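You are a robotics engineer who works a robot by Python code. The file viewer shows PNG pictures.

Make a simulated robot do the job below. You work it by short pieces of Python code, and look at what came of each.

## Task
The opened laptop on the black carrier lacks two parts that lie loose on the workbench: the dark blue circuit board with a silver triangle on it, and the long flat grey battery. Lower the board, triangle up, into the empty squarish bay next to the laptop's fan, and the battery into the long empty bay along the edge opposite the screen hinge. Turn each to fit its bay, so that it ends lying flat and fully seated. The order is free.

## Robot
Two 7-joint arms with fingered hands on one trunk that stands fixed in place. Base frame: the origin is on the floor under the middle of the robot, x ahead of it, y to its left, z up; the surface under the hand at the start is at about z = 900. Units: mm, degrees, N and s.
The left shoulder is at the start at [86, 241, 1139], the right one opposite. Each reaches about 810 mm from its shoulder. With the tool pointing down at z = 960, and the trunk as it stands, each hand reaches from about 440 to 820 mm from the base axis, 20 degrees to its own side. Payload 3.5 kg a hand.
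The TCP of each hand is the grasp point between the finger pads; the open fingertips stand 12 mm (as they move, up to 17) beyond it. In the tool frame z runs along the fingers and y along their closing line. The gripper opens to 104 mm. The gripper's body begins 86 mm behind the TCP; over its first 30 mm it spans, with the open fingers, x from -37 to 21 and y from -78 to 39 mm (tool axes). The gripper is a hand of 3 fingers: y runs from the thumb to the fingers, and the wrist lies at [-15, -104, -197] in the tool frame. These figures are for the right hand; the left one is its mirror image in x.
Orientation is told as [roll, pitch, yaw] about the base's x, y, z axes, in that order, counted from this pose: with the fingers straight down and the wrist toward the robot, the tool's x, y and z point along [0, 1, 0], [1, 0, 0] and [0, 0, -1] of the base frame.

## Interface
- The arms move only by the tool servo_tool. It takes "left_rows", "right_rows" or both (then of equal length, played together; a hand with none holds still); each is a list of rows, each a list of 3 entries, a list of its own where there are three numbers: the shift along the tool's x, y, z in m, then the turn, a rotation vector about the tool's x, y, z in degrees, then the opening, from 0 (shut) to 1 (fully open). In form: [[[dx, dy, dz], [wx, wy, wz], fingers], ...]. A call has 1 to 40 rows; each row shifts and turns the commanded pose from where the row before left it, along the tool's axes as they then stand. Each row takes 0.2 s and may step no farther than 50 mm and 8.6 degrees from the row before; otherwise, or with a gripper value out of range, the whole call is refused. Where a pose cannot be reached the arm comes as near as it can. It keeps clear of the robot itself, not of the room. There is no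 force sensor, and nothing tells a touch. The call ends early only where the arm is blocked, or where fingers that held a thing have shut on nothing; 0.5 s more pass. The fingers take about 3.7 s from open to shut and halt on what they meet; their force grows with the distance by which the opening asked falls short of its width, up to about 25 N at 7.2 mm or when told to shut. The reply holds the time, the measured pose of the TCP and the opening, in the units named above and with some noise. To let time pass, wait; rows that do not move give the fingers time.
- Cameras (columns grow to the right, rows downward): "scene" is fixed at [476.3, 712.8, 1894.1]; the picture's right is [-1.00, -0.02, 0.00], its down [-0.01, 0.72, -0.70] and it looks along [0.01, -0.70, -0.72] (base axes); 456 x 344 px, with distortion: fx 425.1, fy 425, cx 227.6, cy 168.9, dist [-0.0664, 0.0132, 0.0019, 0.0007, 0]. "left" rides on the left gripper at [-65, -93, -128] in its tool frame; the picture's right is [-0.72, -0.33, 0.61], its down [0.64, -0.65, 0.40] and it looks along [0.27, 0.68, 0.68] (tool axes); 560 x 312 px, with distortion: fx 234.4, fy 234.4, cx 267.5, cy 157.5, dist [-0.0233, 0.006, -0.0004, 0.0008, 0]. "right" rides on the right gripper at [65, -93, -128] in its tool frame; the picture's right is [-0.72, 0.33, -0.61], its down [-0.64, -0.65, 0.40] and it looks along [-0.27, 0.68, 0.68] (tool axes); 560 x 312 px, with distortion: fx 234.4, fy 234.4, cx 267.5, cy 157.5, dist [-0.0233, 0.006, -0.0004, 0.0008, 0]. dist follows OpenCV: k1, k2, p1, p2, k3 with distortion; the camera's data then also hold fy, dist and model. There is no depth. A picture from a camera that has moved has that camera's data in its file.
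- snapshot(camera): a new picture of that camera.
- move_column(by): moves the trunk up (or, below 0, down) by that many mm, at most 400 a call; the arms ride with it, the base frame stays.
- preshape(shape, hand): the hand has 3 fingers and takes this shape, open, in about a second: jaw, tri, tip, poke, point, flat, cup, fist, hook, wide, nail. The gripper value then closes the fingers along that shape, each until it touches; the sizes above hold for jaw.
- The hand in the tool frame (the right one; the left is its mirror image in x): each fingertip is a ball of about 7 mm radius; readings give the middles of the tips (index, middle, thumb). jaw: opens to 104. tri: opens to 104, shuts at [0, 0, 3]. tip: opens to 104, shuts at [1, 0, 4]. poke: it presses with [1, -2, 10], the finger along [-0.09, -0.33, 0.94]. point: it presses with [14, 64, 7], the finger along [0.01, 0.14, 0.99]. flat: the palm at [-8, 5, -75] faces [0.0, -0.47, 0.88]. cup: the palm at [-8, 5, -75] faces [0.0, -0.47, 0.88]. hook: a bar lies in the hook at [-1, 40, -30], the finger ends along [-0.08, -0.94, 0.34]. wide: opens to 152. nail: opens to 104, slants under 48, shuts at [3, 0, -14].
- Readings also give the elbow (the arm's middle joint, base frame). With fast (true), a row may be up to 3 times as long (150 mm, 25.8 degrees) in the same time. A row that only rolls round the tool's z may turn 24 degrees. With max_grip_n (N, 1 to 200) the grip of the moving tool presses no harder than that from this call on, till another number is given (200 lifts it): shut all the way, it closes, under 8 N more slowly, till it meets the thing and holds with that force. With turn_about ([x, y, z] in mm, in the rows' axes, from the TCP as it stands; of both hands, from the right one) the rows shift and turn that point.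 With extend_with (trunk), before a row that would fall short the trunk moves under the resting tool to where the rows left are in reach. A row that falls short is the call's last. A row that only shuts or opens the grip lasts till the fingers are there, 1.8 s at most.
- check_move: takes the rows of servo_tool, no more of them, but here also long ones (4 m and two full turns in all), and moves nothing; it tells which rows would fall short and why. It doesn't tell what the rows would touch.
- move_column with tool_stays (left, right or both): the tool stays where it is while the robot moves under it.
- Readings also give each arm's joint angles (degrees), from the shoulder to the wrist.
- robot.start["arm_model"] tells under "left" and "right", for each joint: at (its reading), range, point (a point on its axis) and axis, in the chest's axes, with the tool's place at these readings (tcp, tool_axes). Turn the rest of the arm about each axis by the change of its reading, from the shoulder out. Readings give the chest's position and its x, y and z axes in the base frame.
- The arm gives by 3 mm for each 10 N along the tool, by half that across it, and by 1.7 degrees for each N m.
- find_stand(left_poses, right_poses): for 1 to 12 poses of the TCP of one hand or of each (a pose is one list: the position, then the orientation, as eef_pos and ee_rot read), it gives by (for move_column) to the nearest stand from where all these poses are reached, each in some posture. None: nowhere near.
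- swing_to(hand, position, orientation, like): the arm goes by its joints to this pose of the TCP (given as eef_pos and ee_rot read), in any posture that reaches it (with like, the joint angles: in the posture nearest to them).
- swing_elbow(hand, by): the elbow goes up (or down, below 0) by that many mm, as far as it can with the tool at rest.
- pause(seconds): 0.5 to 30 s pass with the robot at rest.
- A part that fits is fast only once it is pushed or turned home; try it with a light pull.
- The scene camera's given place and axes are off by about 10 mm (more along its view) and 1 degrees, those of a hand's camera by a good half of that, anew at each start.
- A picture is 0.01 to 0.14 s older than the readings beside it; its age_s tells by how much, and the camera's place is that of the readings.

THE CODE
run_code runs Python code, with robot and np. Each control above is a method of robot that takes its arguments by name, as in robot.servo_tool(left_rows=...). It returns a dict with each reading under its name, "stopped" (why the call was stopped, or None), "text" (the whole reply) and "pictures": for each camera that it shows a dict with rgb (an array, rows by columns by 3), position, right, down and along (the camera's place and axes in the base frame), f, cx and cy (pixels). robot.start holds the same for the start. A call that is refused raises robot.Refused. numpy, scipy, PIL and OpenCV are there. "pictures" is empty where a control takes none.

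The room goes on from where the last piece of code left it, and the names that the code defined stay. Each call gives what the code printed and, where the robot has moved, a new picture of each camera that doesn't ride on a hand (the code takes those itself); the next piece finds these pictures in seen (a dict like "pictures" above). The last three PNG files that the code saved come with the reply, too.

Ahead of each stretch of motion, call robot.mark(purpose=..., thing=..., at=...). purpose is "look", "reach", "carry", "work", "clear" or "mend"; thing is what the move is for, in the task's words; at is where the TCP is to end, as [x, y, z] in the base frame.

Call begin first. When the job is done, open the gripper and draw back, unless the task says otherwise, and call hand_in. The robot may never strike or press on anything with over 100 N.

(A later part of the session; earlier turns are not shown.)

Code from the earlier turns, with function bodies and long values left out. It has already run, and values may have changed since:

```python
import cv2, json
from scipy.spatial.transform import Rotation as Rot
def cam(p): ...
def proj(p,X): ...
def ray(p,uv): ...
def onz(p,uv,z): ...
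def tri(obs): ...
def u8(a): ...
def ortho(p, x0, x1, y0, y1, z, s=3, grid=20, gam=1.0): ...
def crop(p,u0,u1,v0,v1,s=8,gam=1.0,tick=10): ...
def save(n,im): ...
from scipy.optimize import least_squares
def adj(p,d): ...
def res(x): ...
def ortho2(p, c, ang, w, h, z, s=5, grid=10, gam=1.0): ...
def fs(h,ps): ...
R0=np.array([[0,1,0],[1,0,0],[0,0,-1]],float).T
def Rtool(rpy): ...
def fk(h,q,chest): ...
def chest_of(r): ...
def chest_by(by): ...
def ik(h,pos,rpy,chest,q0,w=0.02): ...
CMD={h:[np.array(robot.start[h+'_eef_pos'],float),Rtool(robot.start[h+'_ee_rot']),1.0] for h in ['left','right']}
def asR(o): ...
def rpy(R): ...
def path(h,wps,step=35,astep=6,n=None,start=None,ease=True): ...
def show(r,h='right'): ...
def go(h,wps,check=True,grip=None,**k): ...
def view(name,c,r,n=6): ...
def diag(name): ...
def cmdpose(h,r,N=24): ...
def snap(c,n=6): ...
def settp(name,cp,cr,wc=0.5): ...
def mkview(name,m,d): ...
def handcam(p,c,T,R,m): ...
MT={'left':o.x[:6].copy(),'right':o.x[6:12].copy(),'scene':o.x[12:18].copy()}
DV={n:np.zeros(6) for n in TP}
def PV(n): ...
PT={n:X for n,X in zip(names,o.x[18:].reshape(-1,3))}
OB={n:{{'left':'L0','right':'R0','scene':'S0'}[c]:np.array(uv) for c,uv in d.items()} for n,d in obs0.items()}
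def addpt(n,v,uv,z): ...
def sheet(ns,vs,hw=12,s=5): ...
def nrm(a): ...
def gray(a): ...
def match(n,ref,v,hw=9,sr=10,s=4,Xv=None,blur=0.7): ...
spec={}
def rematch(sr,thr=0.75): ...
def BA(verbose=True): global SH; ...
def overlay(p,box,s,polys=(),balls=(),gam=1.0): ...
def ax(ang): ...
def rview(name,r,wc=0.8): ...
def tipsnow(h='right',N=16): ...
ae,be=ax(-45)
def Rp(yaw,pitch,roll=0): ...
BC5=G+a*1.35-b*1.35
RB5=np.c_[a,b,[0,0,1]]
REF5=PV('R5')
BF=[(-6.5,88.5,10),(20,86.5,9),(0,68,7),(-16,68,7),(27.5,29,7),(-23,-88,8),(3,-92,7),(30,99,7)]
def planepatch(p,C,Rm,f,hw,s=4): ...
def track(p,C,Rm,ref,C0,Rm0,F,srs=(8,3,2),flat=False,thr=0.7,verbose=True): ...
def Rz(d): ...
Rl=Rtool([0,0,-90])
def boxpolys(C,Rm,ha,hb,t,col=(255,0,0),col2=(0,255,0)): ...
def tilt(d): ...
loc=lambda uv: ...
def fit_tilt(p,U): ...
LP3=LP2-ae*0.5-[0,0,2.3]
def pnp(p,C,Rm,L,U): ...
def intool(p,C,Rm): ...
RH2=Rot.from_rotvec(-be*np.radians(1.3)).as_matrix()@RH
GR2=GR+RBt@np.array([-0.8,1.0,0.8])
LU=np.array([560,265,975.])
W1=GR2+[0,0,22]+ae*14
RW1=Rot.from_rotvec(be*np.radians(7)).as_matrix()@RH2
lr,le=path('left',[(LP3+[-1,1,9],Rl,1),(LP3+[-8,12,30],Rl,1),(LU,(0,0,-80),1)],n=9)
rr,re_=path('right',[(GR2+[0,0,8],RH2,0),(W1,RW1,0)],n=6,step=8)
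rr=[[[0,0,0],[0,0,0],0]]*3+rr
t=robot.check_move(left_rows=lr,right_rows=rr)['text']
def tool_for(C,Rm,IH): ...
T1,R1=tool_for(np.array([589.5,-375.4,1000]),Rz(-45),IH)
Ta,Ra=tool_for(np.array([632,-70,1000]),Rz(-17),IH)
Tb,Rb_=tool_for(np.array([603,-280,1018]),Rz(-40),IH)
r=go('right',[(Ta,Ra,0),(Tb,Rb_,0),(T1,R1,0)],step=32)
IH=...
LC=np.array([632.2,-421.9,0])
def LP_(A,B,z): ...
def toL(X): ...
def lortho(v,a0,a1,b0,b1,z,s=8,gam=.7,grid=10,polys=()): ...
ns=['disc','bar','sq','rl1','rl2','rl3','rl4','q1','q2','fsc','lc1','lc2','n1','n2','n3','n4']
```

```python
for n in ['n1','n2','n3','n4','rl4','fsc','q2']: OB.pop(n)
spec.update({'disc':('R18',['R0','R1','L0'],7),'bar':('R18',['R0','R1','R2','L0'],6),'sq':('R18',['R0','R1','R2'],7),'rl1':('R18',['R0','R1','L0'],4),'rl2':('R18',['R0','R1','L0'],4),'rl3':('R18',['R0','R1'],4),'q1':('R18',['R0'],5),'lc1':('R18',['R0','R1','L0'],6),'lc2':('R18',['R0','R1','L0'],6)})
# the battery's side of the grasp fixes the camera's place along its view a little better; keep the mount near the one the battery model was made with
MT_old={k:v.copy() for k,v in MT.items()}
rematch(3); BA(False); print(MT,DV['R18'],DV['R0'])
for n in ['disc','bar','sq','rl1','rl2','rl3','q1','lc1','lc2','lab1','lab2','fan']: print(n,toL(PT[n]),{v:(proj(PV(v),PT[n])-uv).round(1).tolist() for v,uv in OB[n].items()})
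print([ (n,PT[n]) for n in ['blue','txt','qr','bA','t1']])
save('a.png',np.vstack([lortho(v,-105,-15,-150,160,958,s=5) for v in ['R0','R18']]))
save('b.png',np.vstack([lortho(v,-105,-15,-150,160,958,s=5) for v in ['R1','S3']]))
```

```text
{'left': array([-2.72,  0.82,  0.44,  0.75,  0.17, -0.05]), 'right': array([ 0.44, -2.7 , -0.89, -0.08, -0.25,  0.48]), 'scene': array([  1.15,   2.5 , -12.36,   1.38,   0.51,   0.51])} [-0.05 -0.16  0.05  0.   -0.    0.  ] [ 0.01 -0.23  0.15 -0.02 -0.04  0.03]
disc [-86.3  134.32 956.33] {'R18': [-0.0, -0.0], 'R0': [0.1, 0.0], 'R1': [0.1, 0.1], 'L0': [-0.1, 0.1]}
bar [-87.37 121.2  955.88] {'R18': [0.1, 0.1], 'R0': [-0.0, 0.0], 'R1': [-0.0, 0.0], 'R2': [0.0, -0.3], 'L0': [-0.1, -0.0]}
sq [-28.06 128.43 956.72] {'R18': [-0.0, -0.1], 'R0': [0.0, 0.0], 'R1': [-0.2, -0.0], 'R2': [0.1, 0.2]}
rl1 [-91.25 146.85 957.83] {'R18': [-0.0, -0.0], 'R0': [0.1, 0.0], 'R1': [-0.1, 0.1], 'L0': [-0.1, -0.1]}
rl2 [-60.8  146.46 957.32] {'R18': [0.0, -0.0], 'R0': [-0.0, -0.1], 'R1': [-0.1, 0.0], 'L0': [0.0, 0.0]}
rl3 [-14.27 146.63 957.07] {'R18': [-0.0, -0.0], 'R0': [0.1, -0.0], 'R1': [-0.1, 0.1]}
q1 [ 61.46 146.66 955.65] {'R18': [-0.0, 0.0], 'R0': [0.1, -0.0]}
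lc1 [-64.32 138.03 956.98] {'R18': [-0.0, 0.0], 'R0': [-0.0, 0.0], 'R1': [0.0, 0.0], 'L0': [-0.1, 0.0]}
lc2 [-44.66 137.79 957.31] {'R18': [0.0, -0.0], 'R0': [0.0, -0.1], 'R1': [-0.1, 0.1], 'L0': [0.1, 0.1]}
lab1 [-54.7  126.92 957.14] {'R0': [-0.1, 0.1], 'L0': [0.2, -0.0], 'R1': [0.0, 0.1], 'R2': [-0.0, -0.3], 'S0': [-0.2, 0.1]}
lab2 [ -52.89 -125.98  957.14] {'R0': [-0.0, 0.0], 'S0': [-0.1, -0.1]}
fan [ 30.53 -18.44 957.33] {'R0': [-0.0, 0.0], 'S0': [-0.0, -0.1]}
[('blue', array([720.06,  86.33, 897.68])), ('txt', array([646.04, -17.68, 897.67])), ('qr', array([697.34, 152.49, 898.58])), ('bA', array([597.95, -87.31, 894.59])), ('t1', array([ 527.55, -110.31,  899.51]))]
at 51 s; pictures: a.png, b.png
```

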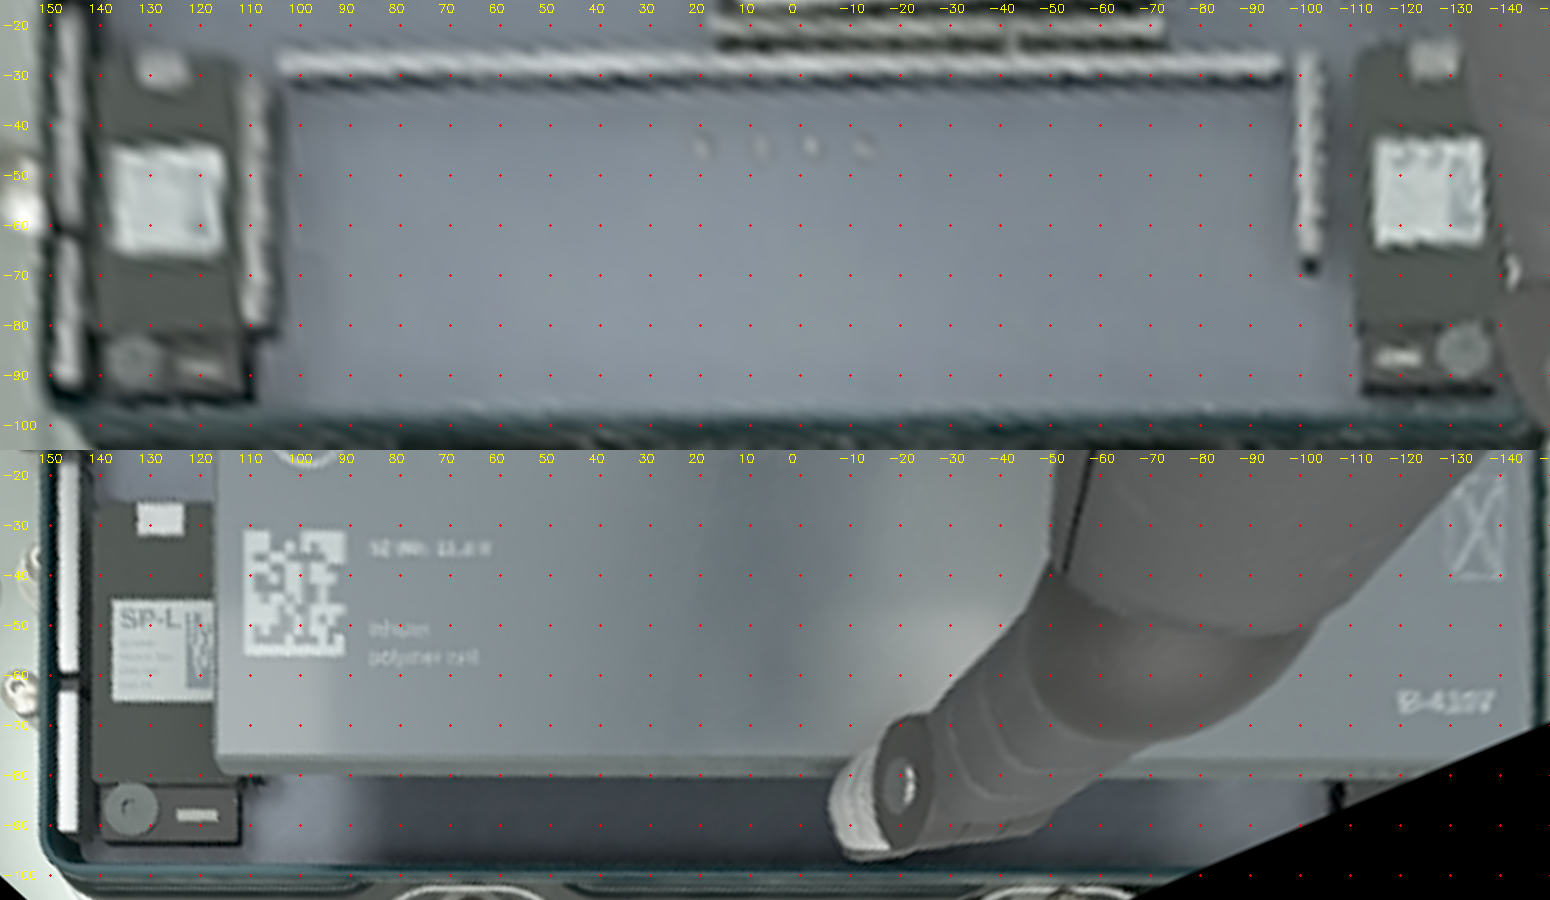

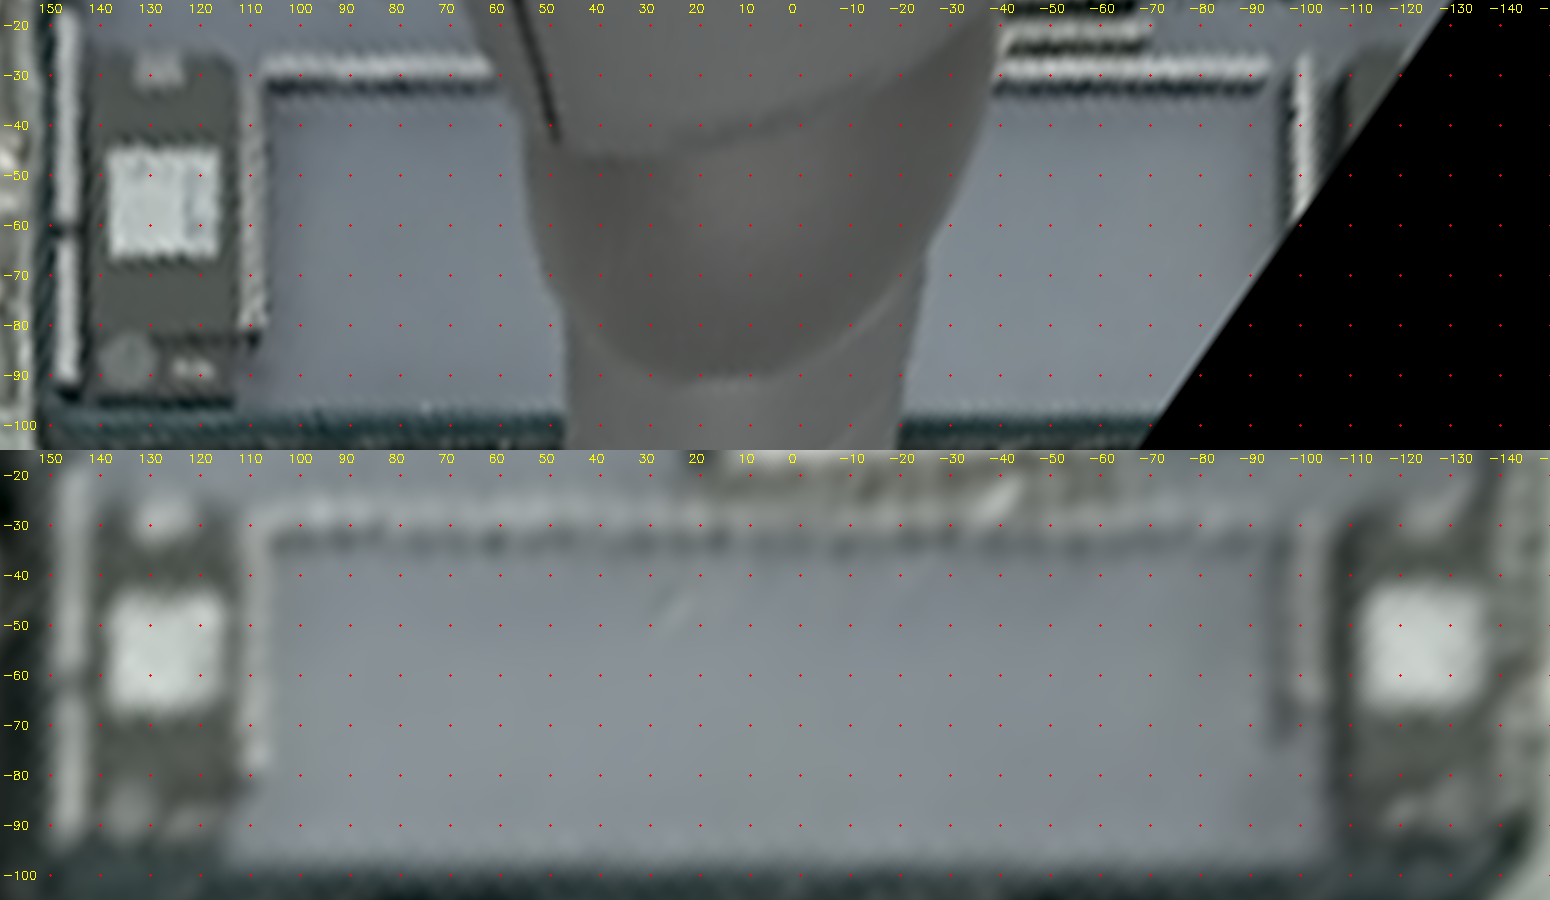

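```python
def prof(v,axis,rng,span,z,step=0.5):
    p=PV(v) if isinstance(v,str) else v
    t=np.arange(rng[0],rng[1]+1e-6,step); u=np.arange(span[0],span[1],0.5); TT,UU=np.meshgrid(t,u,indexing='ij')
    A,B=(TT,UU) if axis=='a' else (UU,TT)
    X=LC+A[...,None]*ae+B[...,None]*be+[0,0,z]; uv=proj(p,X).astype(np.float32)
    im=cv2.remap(p['rgb'].astype(np.float32),uv[...,0],uv[...,1],cv2.INTER_CUBIC).mean(1)
    c=toL(p['position']); k=(c[0 if axis=='a' else 1]-t.mean())/(c[2]-z)
    return t,im,k
def plot(profs,W=740,H=330,title=''):
    im=np.full((H,W,3),255,np.uint8); t=profs[0][1][0]; cols=[(255,0,0),(0,150,0),(0,0,255),(200,0,200),(0,170,170),(0,0,0),(200,130,0)]
    X=lambda t_:(t_-t[0])/(t[-1]-t[0])*(W-20)+10
    for x in np.arange(np.ceil(t[0]),t[-1]+.1):
        cv2.line(im,(int(X(x)),0),(int(X(x)),H-16),(225,225,225),1)
        if x%2==0: cv2.putText(im,str(int(x)),(int(X(x))-14,H-4),0,.4,(0,0,0),1)
    for i,(n,(t_,y,k)) in enumerate(profs):
        cv2.polylines(im,[(np.c_[X(t_),(H-16)*(1-y.mean(1)/220)]*16).astype(np.int32)],False,cols[i],1,cv2.LINE_AA,4); cv2.putText(im,'%s k=%.2f'%(n,k),(10,30+15*i),0,.45,cols[i],1)
    cv2.putText(im,title,(10,12),0,.5,(0,0,0),1); return im
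z=957
A_=plot([(v,prof(v,'b',(98,118),(-75,-45),z)) for v in ['R0','R1','L0','S3']],title='left rib')
B_=plot([(v,prof(v,'b',(-112,-90),(-52,-32),z)) for v in ['R0','R1','R2','S3']],title='right rib')
C_=plot([(v,prof(v,'a',(-40,-20),(70,100),z)) for v in ['R0','R1','S3']],title='long rib left')
D_=plot([(v,prof(v,'a',(-40,-20),(-90,-76),z)) for v in ['R0','R1','R2','S3']],title='long rib right')
E_=plot([(v,prof(v,'a',(-108,-88),(60,100),z)) for v in ['R0','R1','L0','S3','R18']],title='front left')
F_=plot([(v,prof(v,'a',(-108,-88),(-70,-35),z)) for v in ['R0','R1','R2','S3','R18']],title='front right')
save('a.png',np.vstack([np.hstack([A_,B_]),np.hstack([C_,D_]),np.hstack([E_,F_])]))
```

```text
at 51 s; pictures: a.png
```

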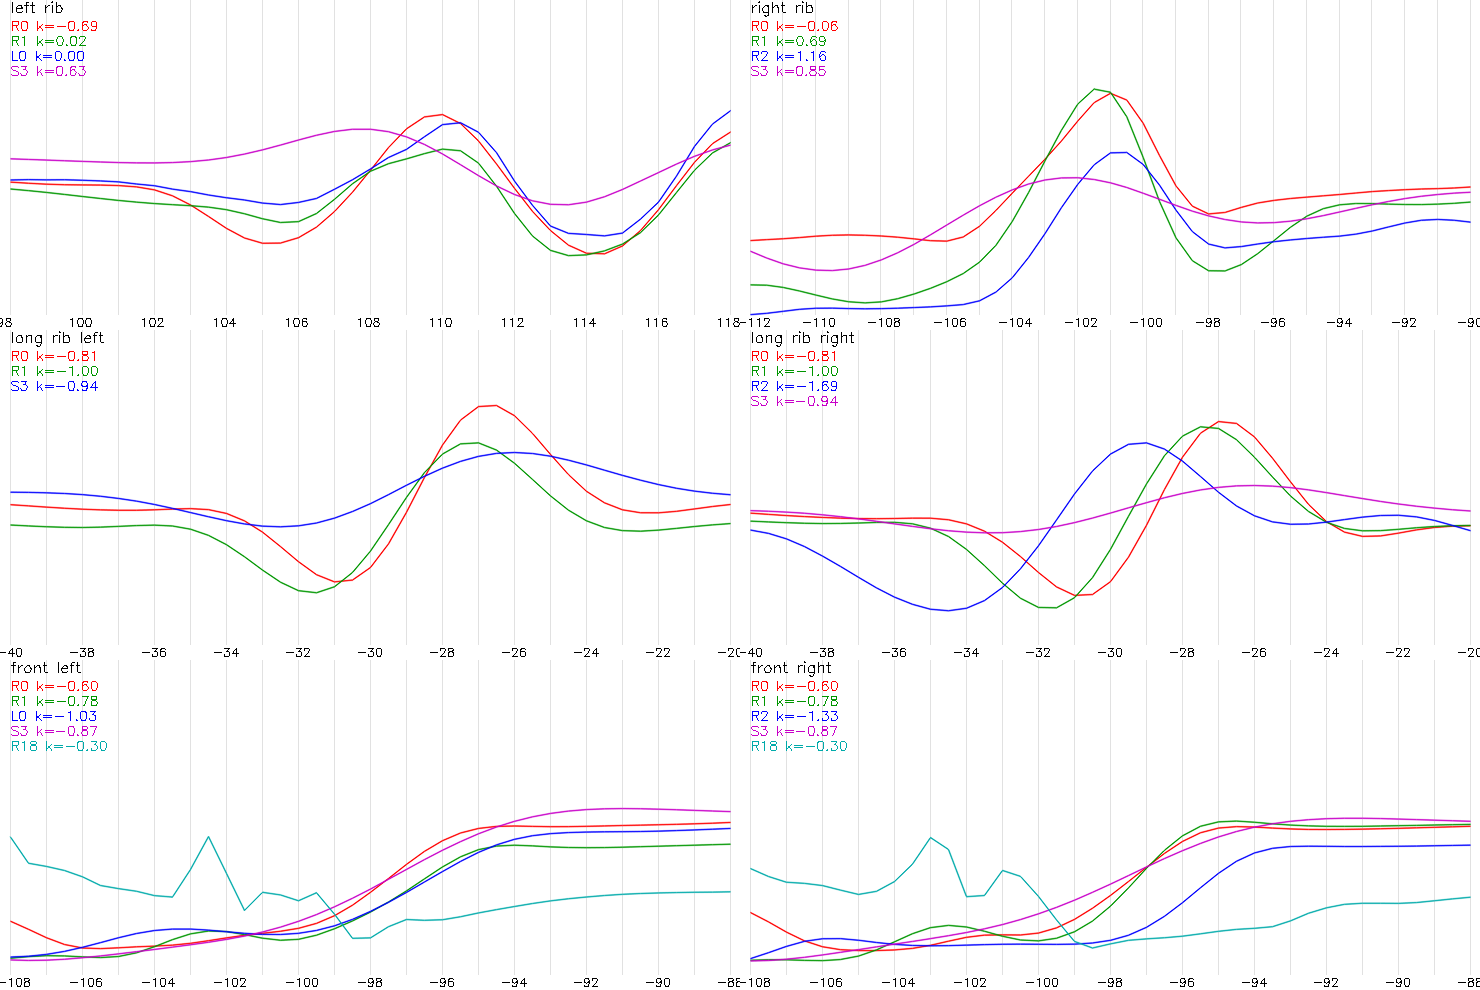

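```python
p=PV('R18'); C,Rm=track(p,p['T']+p['R']@IH[0],p['R']@IH[1],REF5,BC5,RB5,BF); IH=intool(p,C,Rm); print(toL(C))
def RYP(y,pi=0,ro=0): return Rot.from_euler('ZYX',[y,pi,ro],degrees=True).as_matrix()
def move_obj(C,Rm,Ct,Rt):
    D=Rt@Rm.T; return Ct+D@(CMD['right'][0]-C), D@CMD['right'][1]
Ct=LP_(-62.3,4.0,972.5); T2,R2=move_obj(C,Rm,Ct,RYP(-45,2.5))
robot.mark(purpose='carry',thing='battery',at=T2.round(1).tolist())
r=go('right',[(T2,R2,0)],step=8)
LAPF=['disc','bar','sq','rl1','rl2','rl3','q1','lc1','lc2']
def locate(name,feats=LAPF,ref='R18'):
    for it in range(2):
        obs=[]
        for n in feats:
            uv,sc=match(n,spec[n][0],name,spec[n][2],3,blur=0.35)
            if sc>0.85: obs.append((PT[n],uv,n))
        X=np.array([o_[0] for o_ in obs]); U=np.array([o_[1] for o_ in obs])
        oo=least_squares(lambda d:np.r_[((proj(mkview(name,MT['right'],d),X)-U)/0.3).ravel(),d/np.array([1,1,1,.12,.12,.12])],DV[name],loss='soft_l1'); DV[name]=oo.x
    print('locate',name,oo.x,[o_[2] for o_ in obs],(0.3*np.sqrt(np.mean(oo.fun[:-6]**2))).round(2))
if r:
    rview('R19',r,0.3); locate('R19')
    p=PV('R19'); C,Rm=track(p,p['T']+p['R']@IH[0],p['R']@IH[1],REF5,BC5,RB5,BF); IH=intool(p,C,Rm); print(toL(C))
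    bay=[LP_(-27.1,107.6,955),LP_(-27.1,-99.5,955),LP_(-98.7,-99.5,959),LP_(-98.7,107.6,959),LP_(-27.1,107.6,955)]
    save('b.png',overlay(p,(0,400,0,312),3.6,polys=[(bay,(255,255,0))],gam=.75))
    save('a.png',lortho(p,-112,0,-110,160,957,s=5.5))
```

```text
track [ 590.77 -375.53  999.55] yaw,pitch,roll [-45.11  -0.51  -0.05] rms 0.13 [0.95, 0.99, 0.87, 0.09, 0.01, 0.72, 0.95, -0.38]
in tool [2.2  0.29 0.6 ] rel yaw,pitch,roll [-0.09 -1.59 -2.46]
[-62.09   3.49 999.55]
stopped None t 52.4 right [590.0, -377.8, 971.8] [2.6, 4.1, -44.7] w 58.2 tips [[5.7, 36.0, 4.0], [-9.6, 36.7, 4.2], [0.1, -38.0, 4.0]] 
  q [134.1, 60.1, -90.2, 100.0, 72.9, -101.9, 79.1] elbow [297.5, -486.3, 1077.4] chest [120.6, 1.4, 1012.9]
R19 cmd [ 588.72 -377.38  972.13] fk [ 590.94 -375.58  972.13] [  2.66   4.16 -44.6 ]
locate R19 [-0.9   0.54 -0.61 -0.02  0.    0.07] ['disc', 'bar', 'sq', 'rl1', 'rl2', 'rl3', 'q1', 'lc1', 'lc2'] 0.08
track [ 590.94 -374.66  970.9 ] yaw,pitch,roll [-44.78   2.42   0.01] rms 0.15 [0.99, 0.99, 0.88, 0.13, -0.16, 0.71, 0.95, -0.27]
in tool [2.21 0.32 0.63] rel yaw,pitch,roll [-0.1 -1.7 -2.6]
[-62.58   4.23 970.9 ]
at 52 s; pictures: scene, b.png, a.png
```

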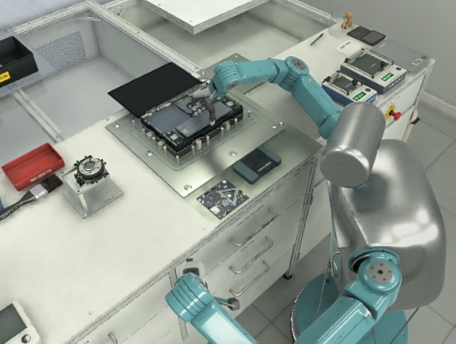

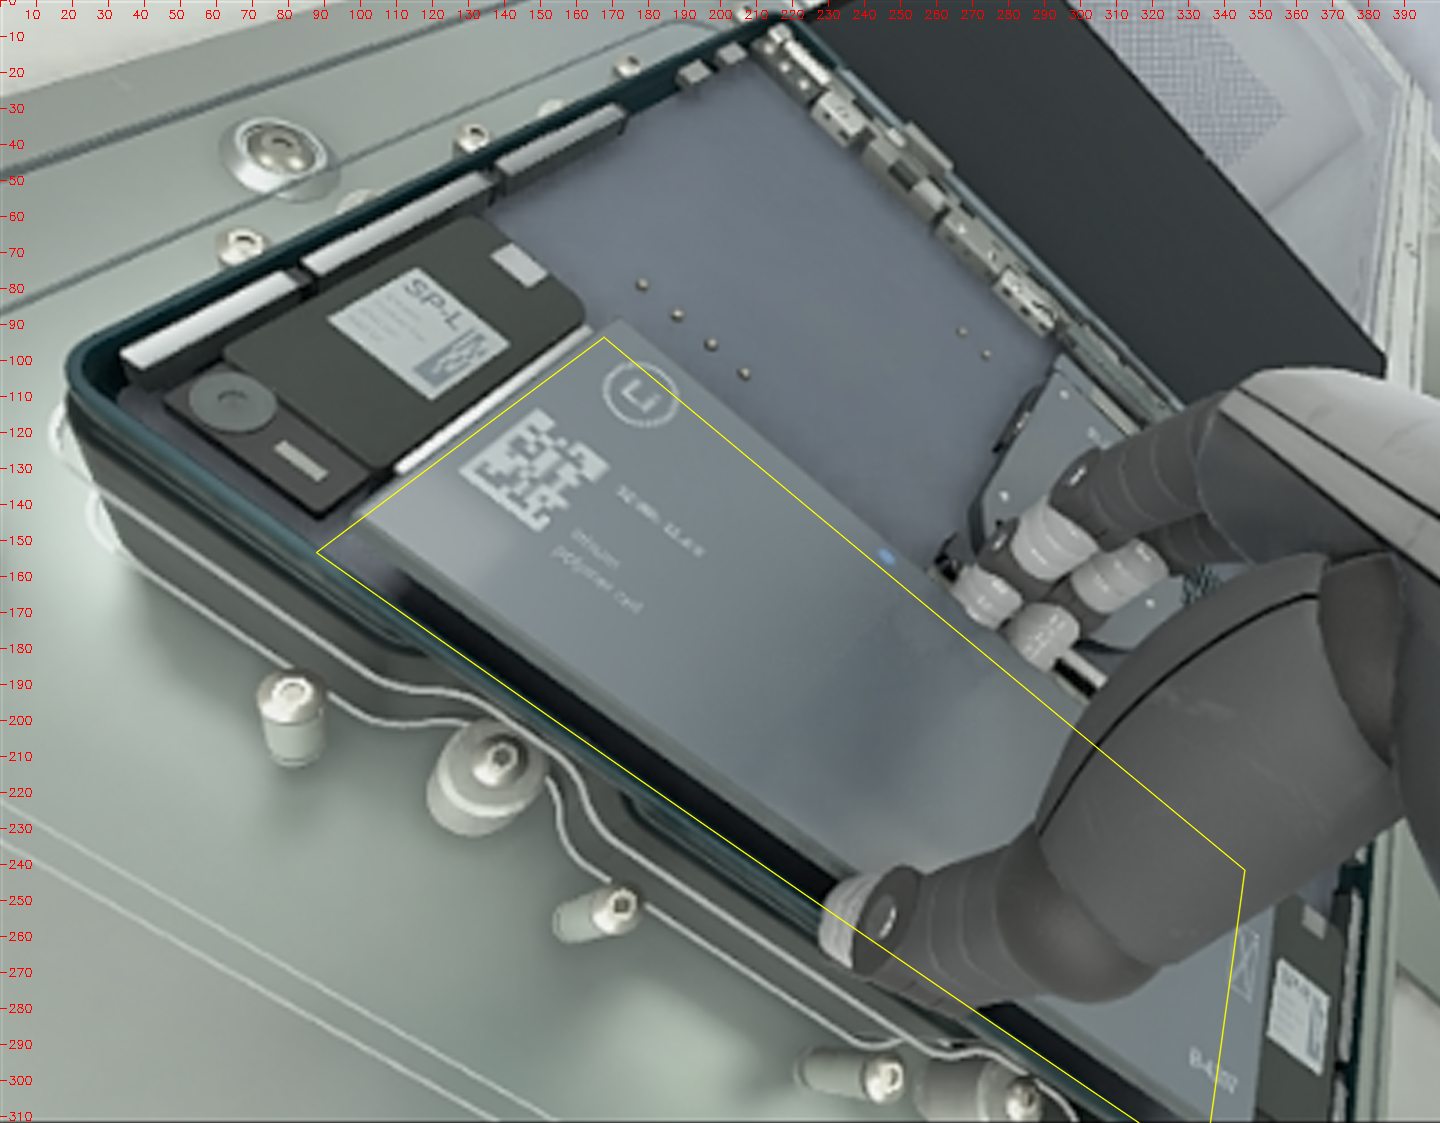

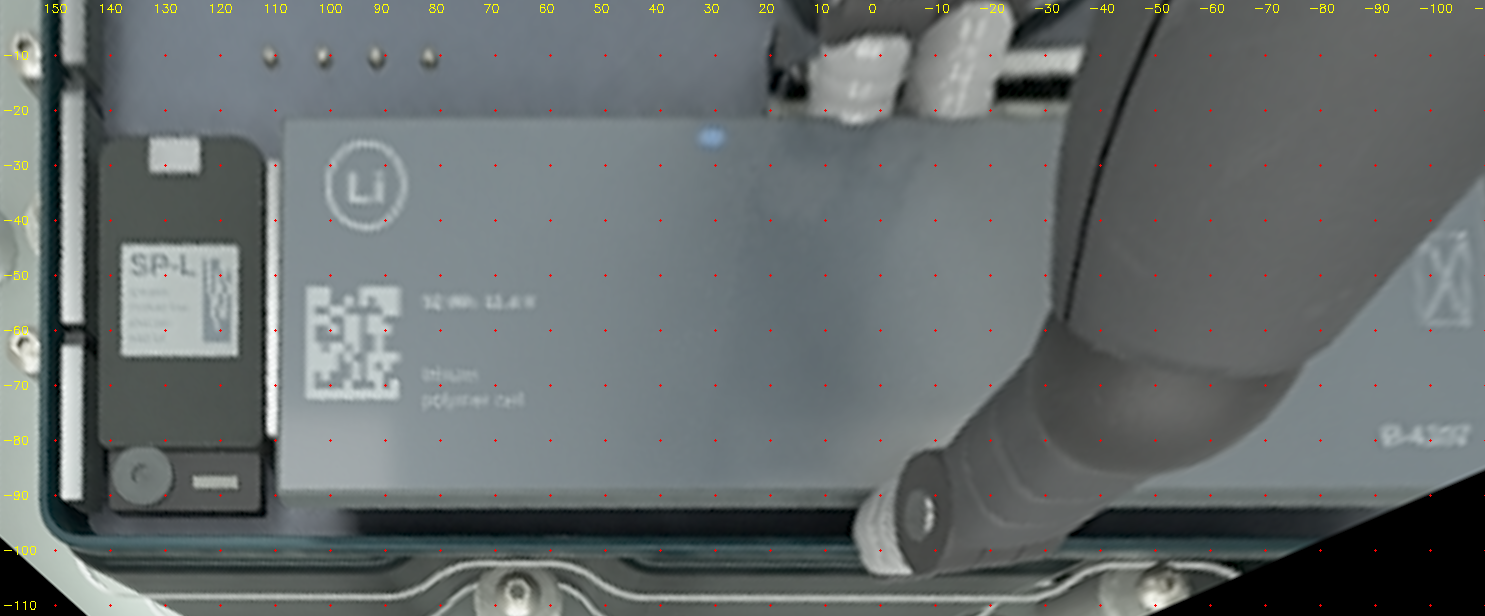

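```python
T3,R3=move_obj(C,Rm,LP_(-62.2,4.1,968.9),RYP(-45,2.5))
robot.mark(purpose='carry',thing='battery',at=T3.round(1).tolist())
rows,end=path('right',[(T3,R3,0)],n=2)
r=robot.servo_tool(right_rows=rows+[[[0,0,0],[0,0,0],0.0],[[0,0,0],[0,0,0],0.67],[[0,0,0],[0,0,0],0.67]]); end[2]=0.67; CMD['right']=end; show(r)
rview('R20',r,0.3); locate('R20'); view('S20','scene',r)
p=PV('R20'); C,Rm=track(p,LP_(-62,4,957),Rz(-45),REF5,BC5,RB5,BF); print(toL(C))
save('b.png',overlay(p,(0,400,0,312),3.6,gam=.75))
save('a.png',np.vstack([lortho(v,-112,0,-130,160,957,s=5) for v in ['R20','S20']]))
```

```text
stopped None t 54.1 right [591.4, -379.4, 970.4] [2.6, 4.1, -44.7] w 70.2 tips [[6.4, 41.8, 3.5], [-11.2, 41.5, 4.1], [0.3, -43.7, 3.2]] 
  q [133.9, 60.1, -90.3, 99.8, 72.7, -101.7, 78.9] elbow [296.7, -486.8, 1078.3] chest [120.5, 1.6, 1012.9]
R20 cmd [ 588.89 -377.74  970.14] fk [ 591.88 -376.51  970.71] [  2.53   4.13 -44.6 ]
locate R20 [-0.46  0.24 -0.15 -0.03 -0.03  0.06] ['disc', 'bar', 'sq', 'rl1', 'rl2', 'rl3', 'q1', 'lc1', 'lc2'] 0.08
track [ 590.68 -374.92  956.63] yaw,pitch,roll [-46.77  -3.11  -0.47] rms 0.32 [0.92, 0.96, 0.85, 0.09, 0.74, 0.4, 0.93, 0.33]
[-62.58   3.86 956.63]
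at 54 s; pictures: scene, b.png, a.png
```

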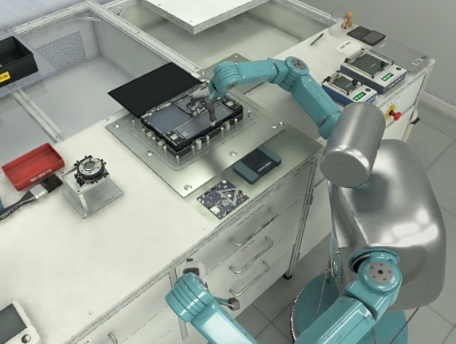

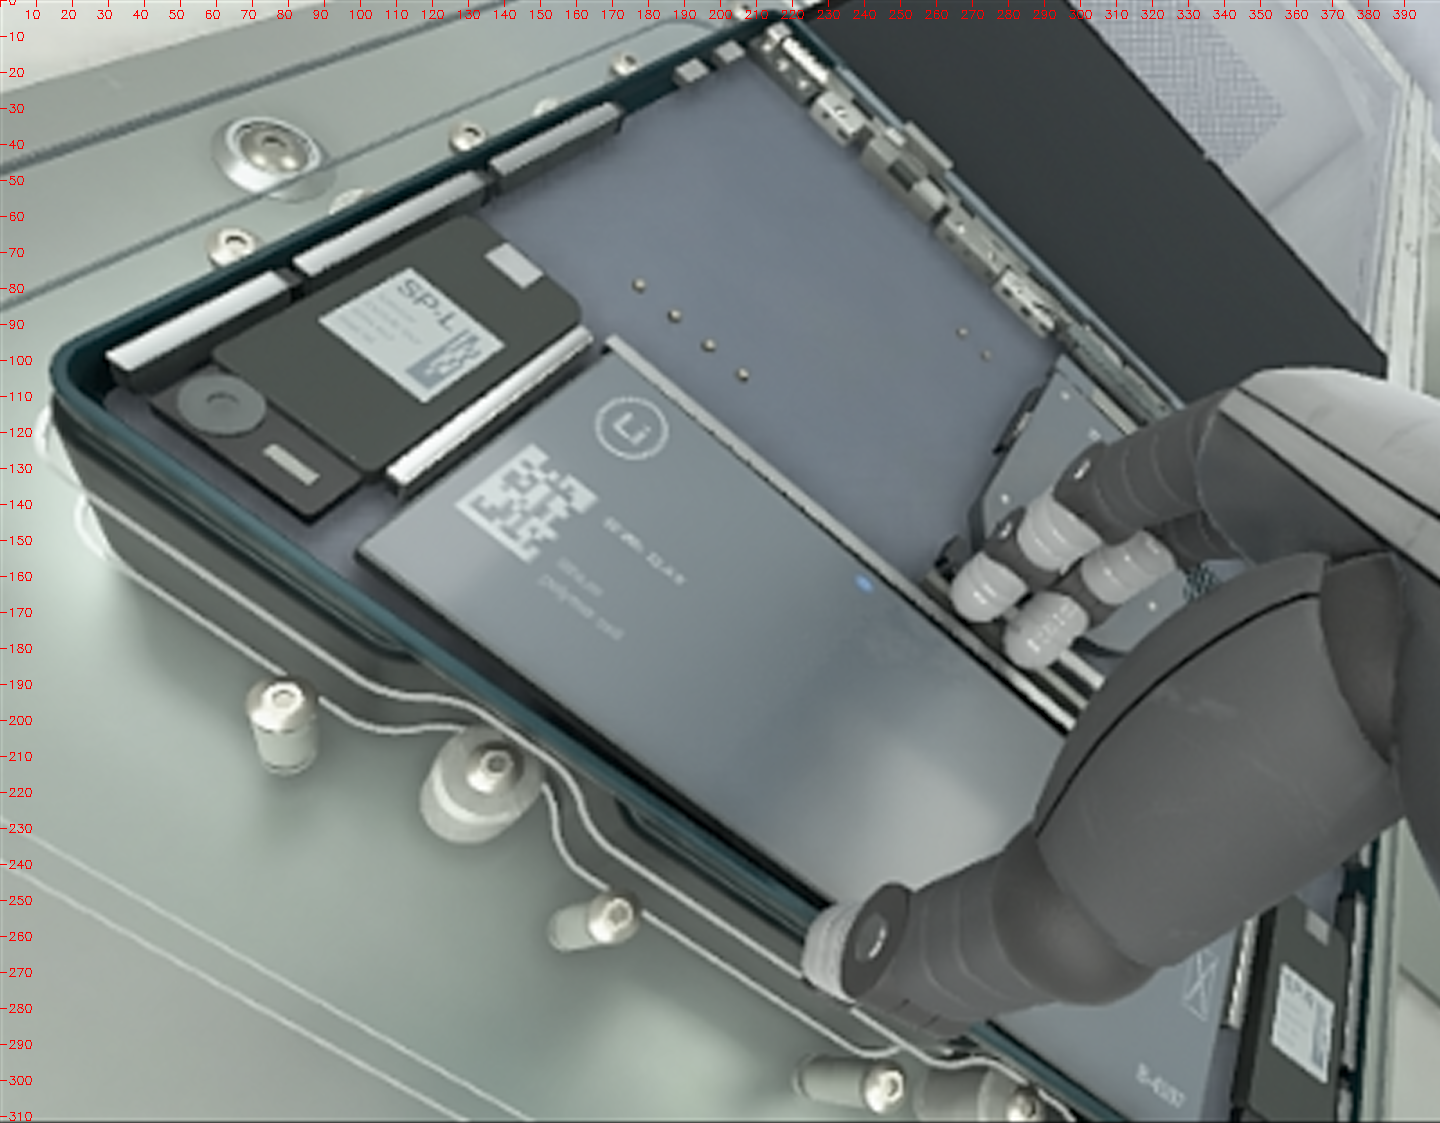

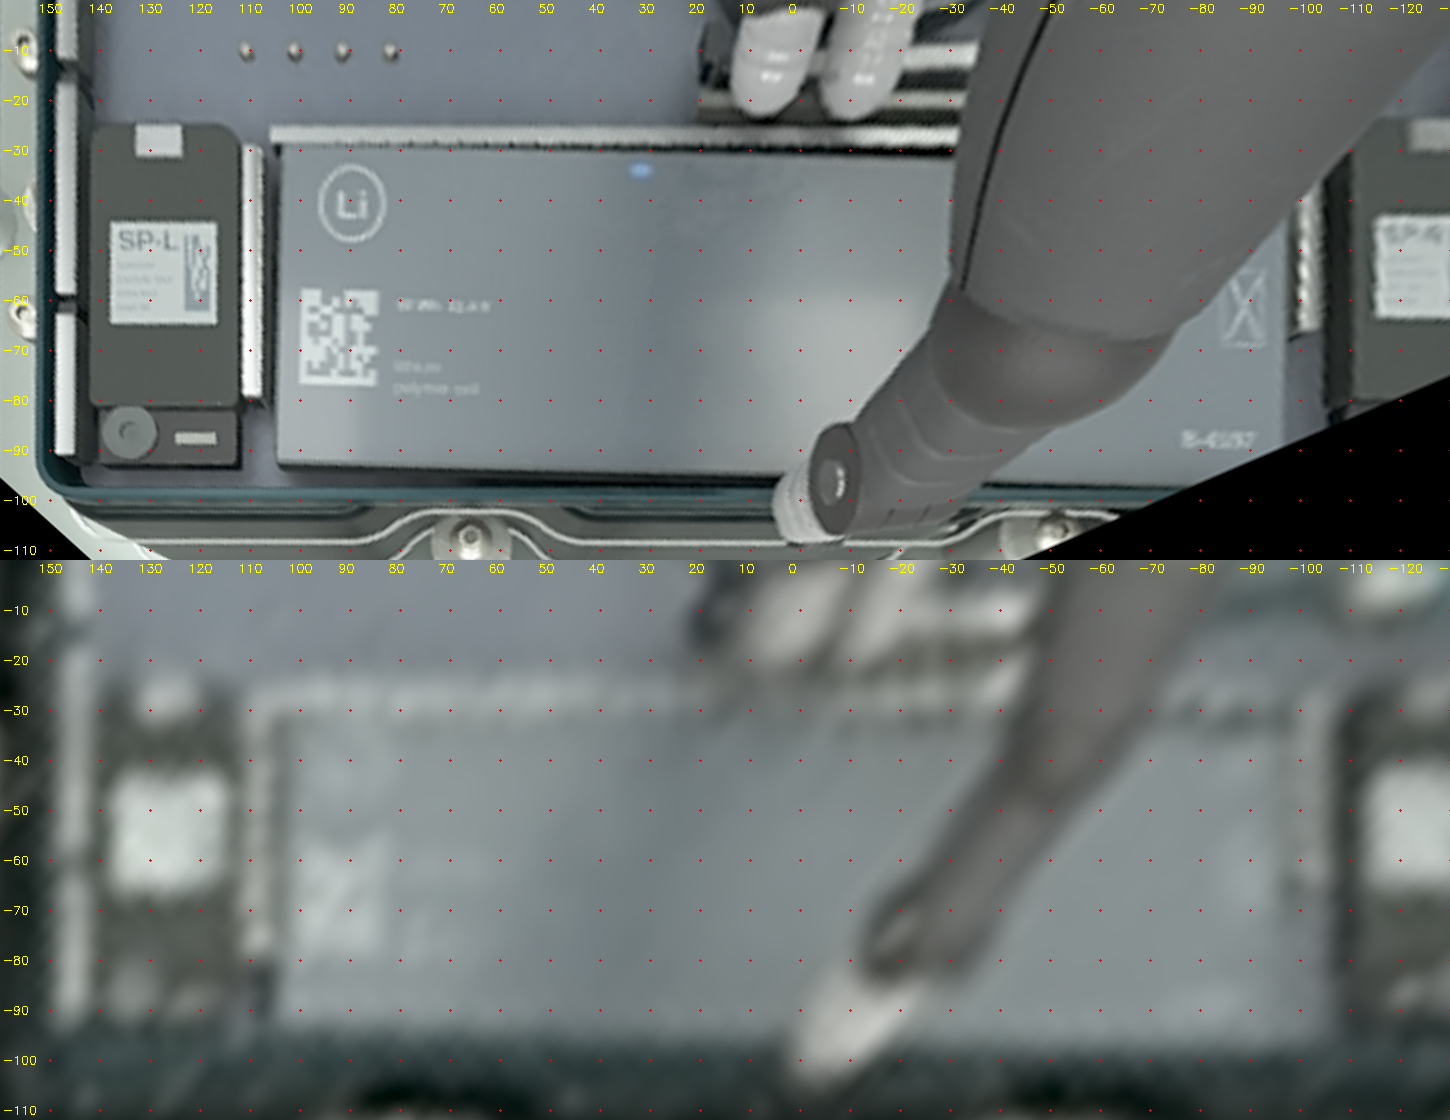

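```python
BF3=[(-6.5,88.5,10),(-1,93,4),(-12,93,4),(-12,83,4),(-1,83,4),(20,86.5,8),(0,68,7),(27,29,3.5),(-23,-88,6),(3,-92,7)]
C,Rm=track(p,C,Rm,REF5,BC5,RB5,BF3,srs=(2,2),thr=0.6); print(toL(C))
Cn,Rn=track(PV('R19'),PV('R19')['T']+PV('R19')['R']@IH[0],PV('R19')['R']@IH[1],REF5,BC5,RB5,BF3,srs=(2,2),thr=0.6)
C2,Rm2=track(p,C,Rm,PV('R19'),Cn,Rn,BF3+[(-16,68,7)],srs=(2,2),thr=0.6); print(toL(C2))
print(toL(boxpolys(C2,Rm2,31.7,100.7,0)[0][0]))
# pins of the board bay
for u20,u0 in [((177.5,79),(241,120)),((187.3,87.5),(242,123.5)),((197,96),(243,127.8)),((206.3,104.2),(244,132))]:
    X,e=tri([(PV('R20'),u20),(PV('R0'),u0)]); print(toL(X),np.round(e,2))
for u0 in [(237.2,159.2),(238.6,165),(240,170),(241.2,175.4)]: print(toL(onz(PV('R0'),u0,953.5)[0]))
save('a.png',overlay(p,(80,240,70,220),9,polys=boxpolys(C2,Rm2,31.7,100.7,0),gam=.7))
save('b.png',crop(p,255,385,215,312,10,gam=.7))
```

```text
track [ 590.65 -375.    956.57] yaw,pitch,roll [-46.64  -1.41  -0.21] rms 0.35 [0.93, 0.97, 0.99, 0.97, 0.98, 0.97, 0.85, 0.98, 0.72, 0.93]
[-62.54   3.78 956.57]
track [ 590.71 -374.53  971.21] yaw,pitch,roll [-44.75   2.56   0.13] rms 0.04 [0.99, 0.99, 0.99, 0.99, 0.99, 0.99, 0.88, 0.98, 0.96, 0.95]
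track [ 590.54 -375.02  956.77] yaw,pitch,roll [-46.55  -0.97  -0.08] rms 0.32 [0.95, 0.98, 0.99, 0.98, 0.99, 0.97, 0.99, 0.99, 0.75, 0.91, 0.98]
[-62.61   3.69 956.77]
[[-28.19 103.5  957.17]
 [-33.66 -97.83 957.45]
 [-97.02 -96.11 956.37]
 [-91.56 105.22 956.09]
 [-28.19 103.5  957.17]]
[ -2.77 113.36 949.25] [0.53 0.53]
[ -6.16 102.21 953.16] [0.6 0.6]
[ -6.21  92.17 952.88] [0.48 0.48]
[ -6.57  82.24 952.97] [0.4 0.4]
[-40.78  21.23 953.5 ]
[-40.95   9.42 953.5 ]
[-40.66  -0.63 953.5 ]
[-41.05 -11.3  953.5 ]
at 54 s; pictures: a.png, b.png
```

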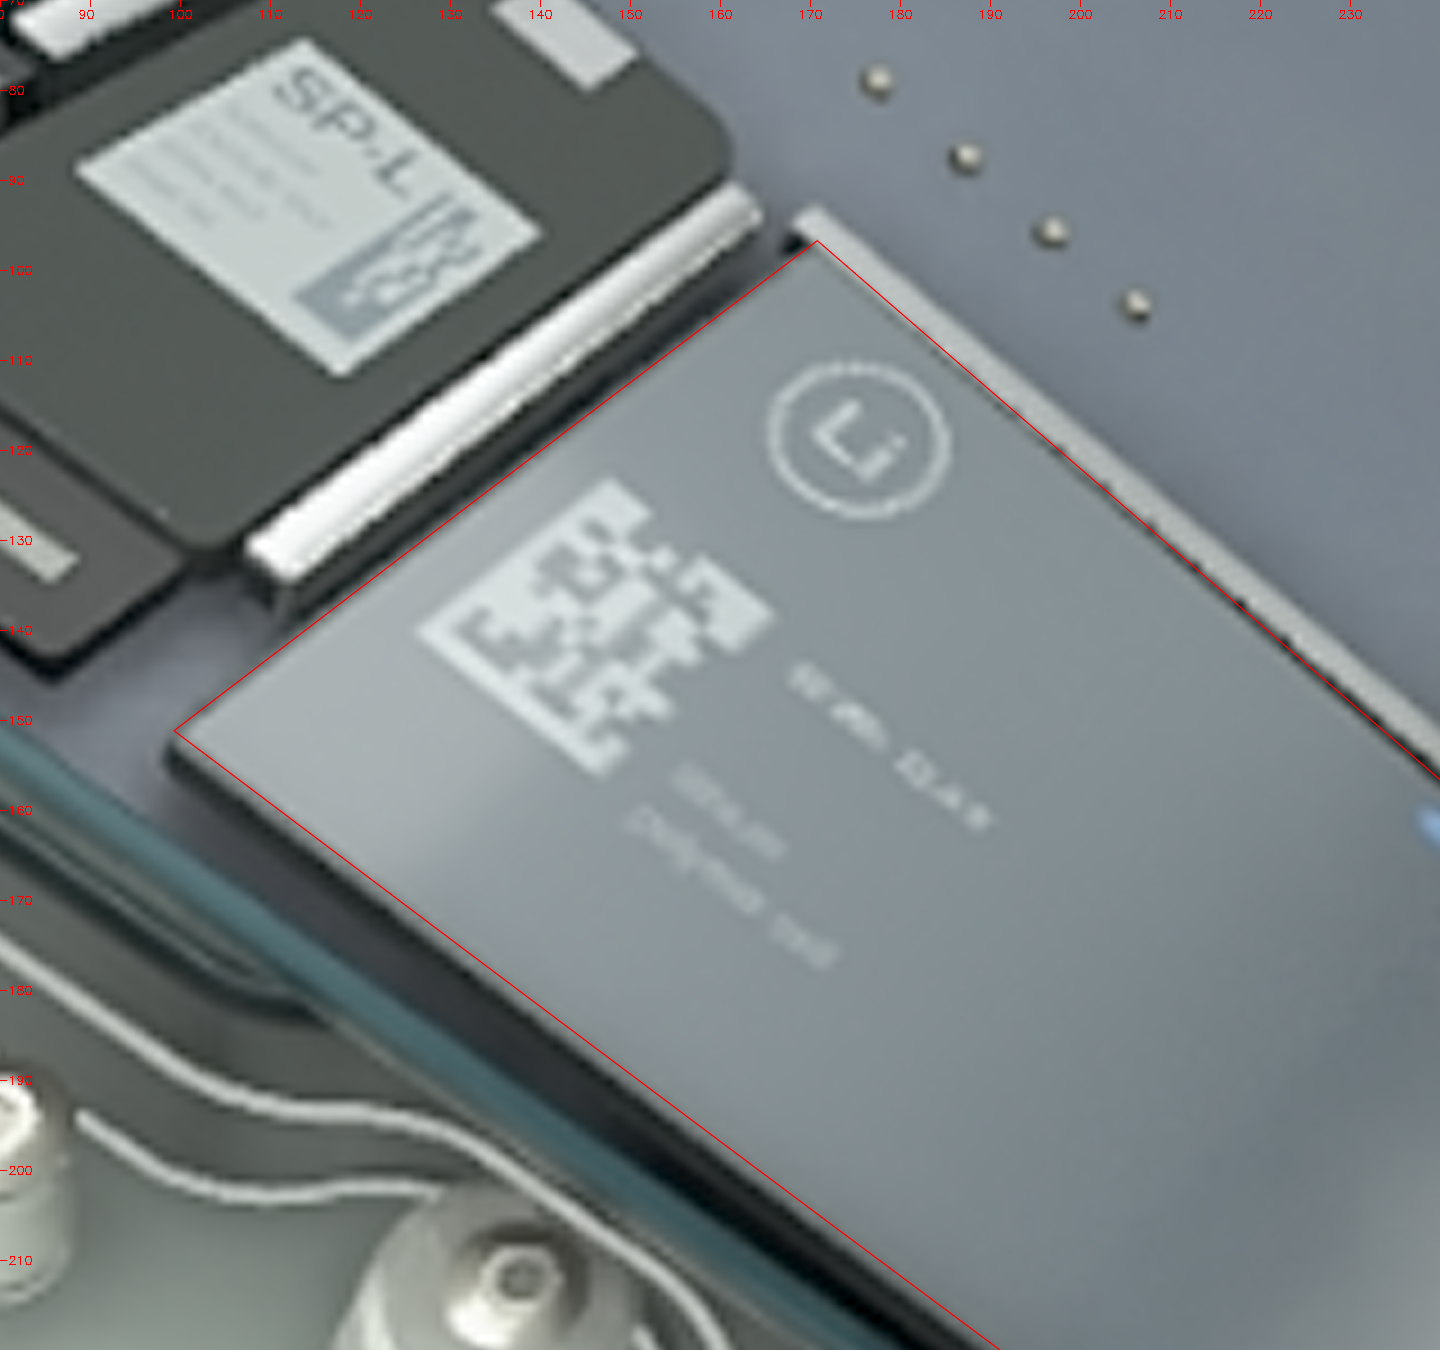

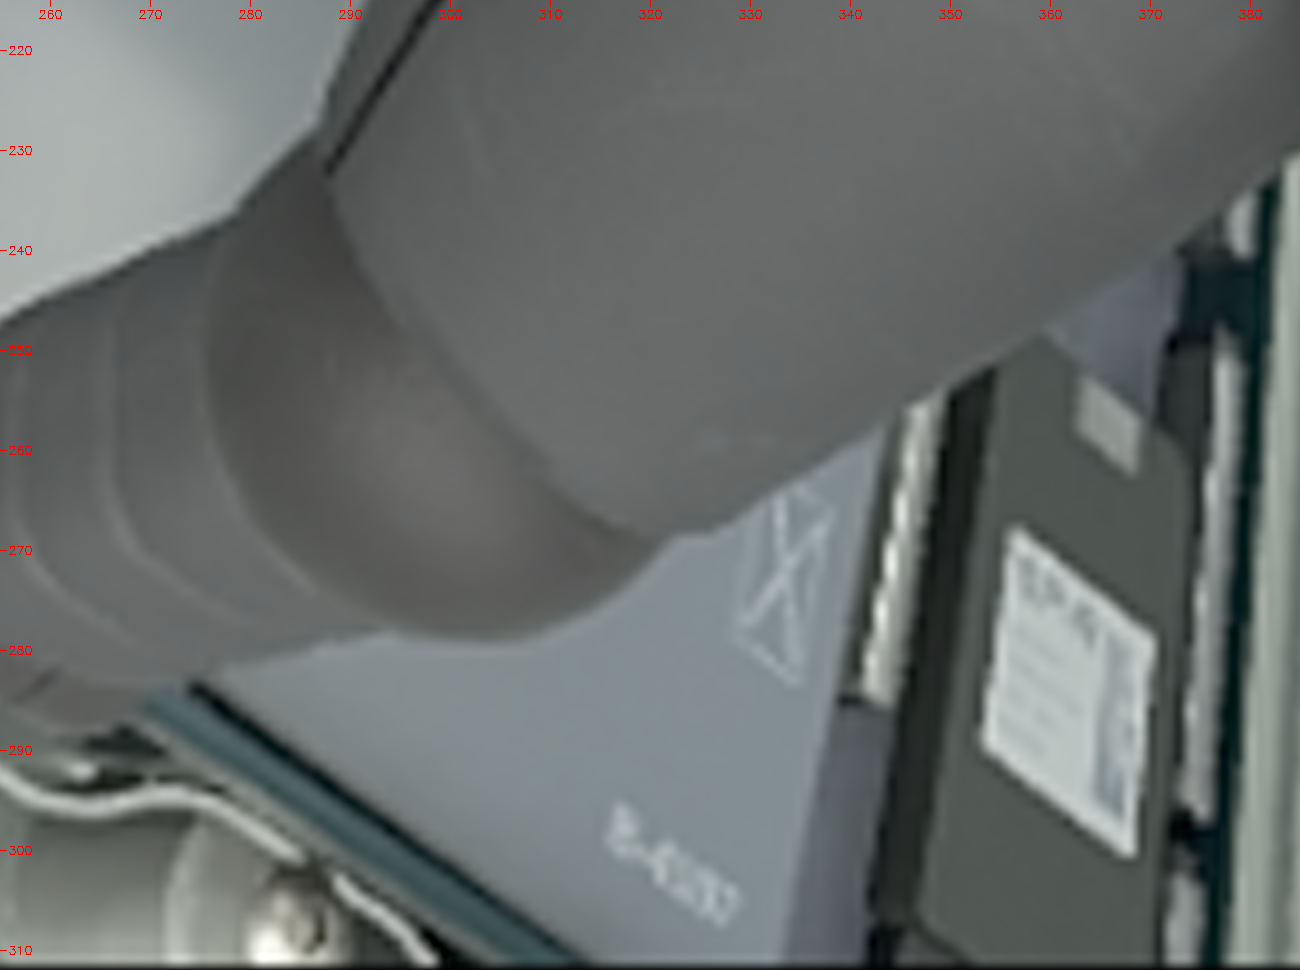

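```python
for n in ['bA','bB','bC','bD','t1','t2','t3','k1','wl','wh','pk','r1']: print(n,toL(PT[n]))
BD=np.mean([PT[n] for n in ['bA','bB','bC','bD']],0); print(BD)
save('a.png',np.hstack([ortho2(PV('R2'),BD,-45,130,120,z,s=6.5,gam=.8) for z in [894.3,899.3]]))
save('b.png',np.hstack([ortho2(PV(v),BD,-45,130,120,899.3,s=4.4,gam=.8) for v in ['R0','L0','L1']]))
save('c.png',np.hstack([lortho(v,-35,110,5,155,951.2,s=5.8) for v in ['R20','R0']]))
```

```text
bA [-260.81  212.37  894.59]
bB [-260.62   90.27  893.66]
bC [-369.93   90.93  893.42]
bD [-369.49  212.44  893.16]
t1 [-294.33  146.33  899.51]
t2 [-321.65   97.28  899.28]
t3 [-354.92  144.81  899.37]
k1 [-324.16  147.18  899.1 ]
wl [-334.6   199.54  897.82]
wh [-271.76  104.57  897.7 ]
pk [-267.9   162.86  897.42]
r1 [-345.83  113.5   896.23]
[516.44 -91.88 893.71]
at 54 s; pictures: a.png, b.png, c.png
```

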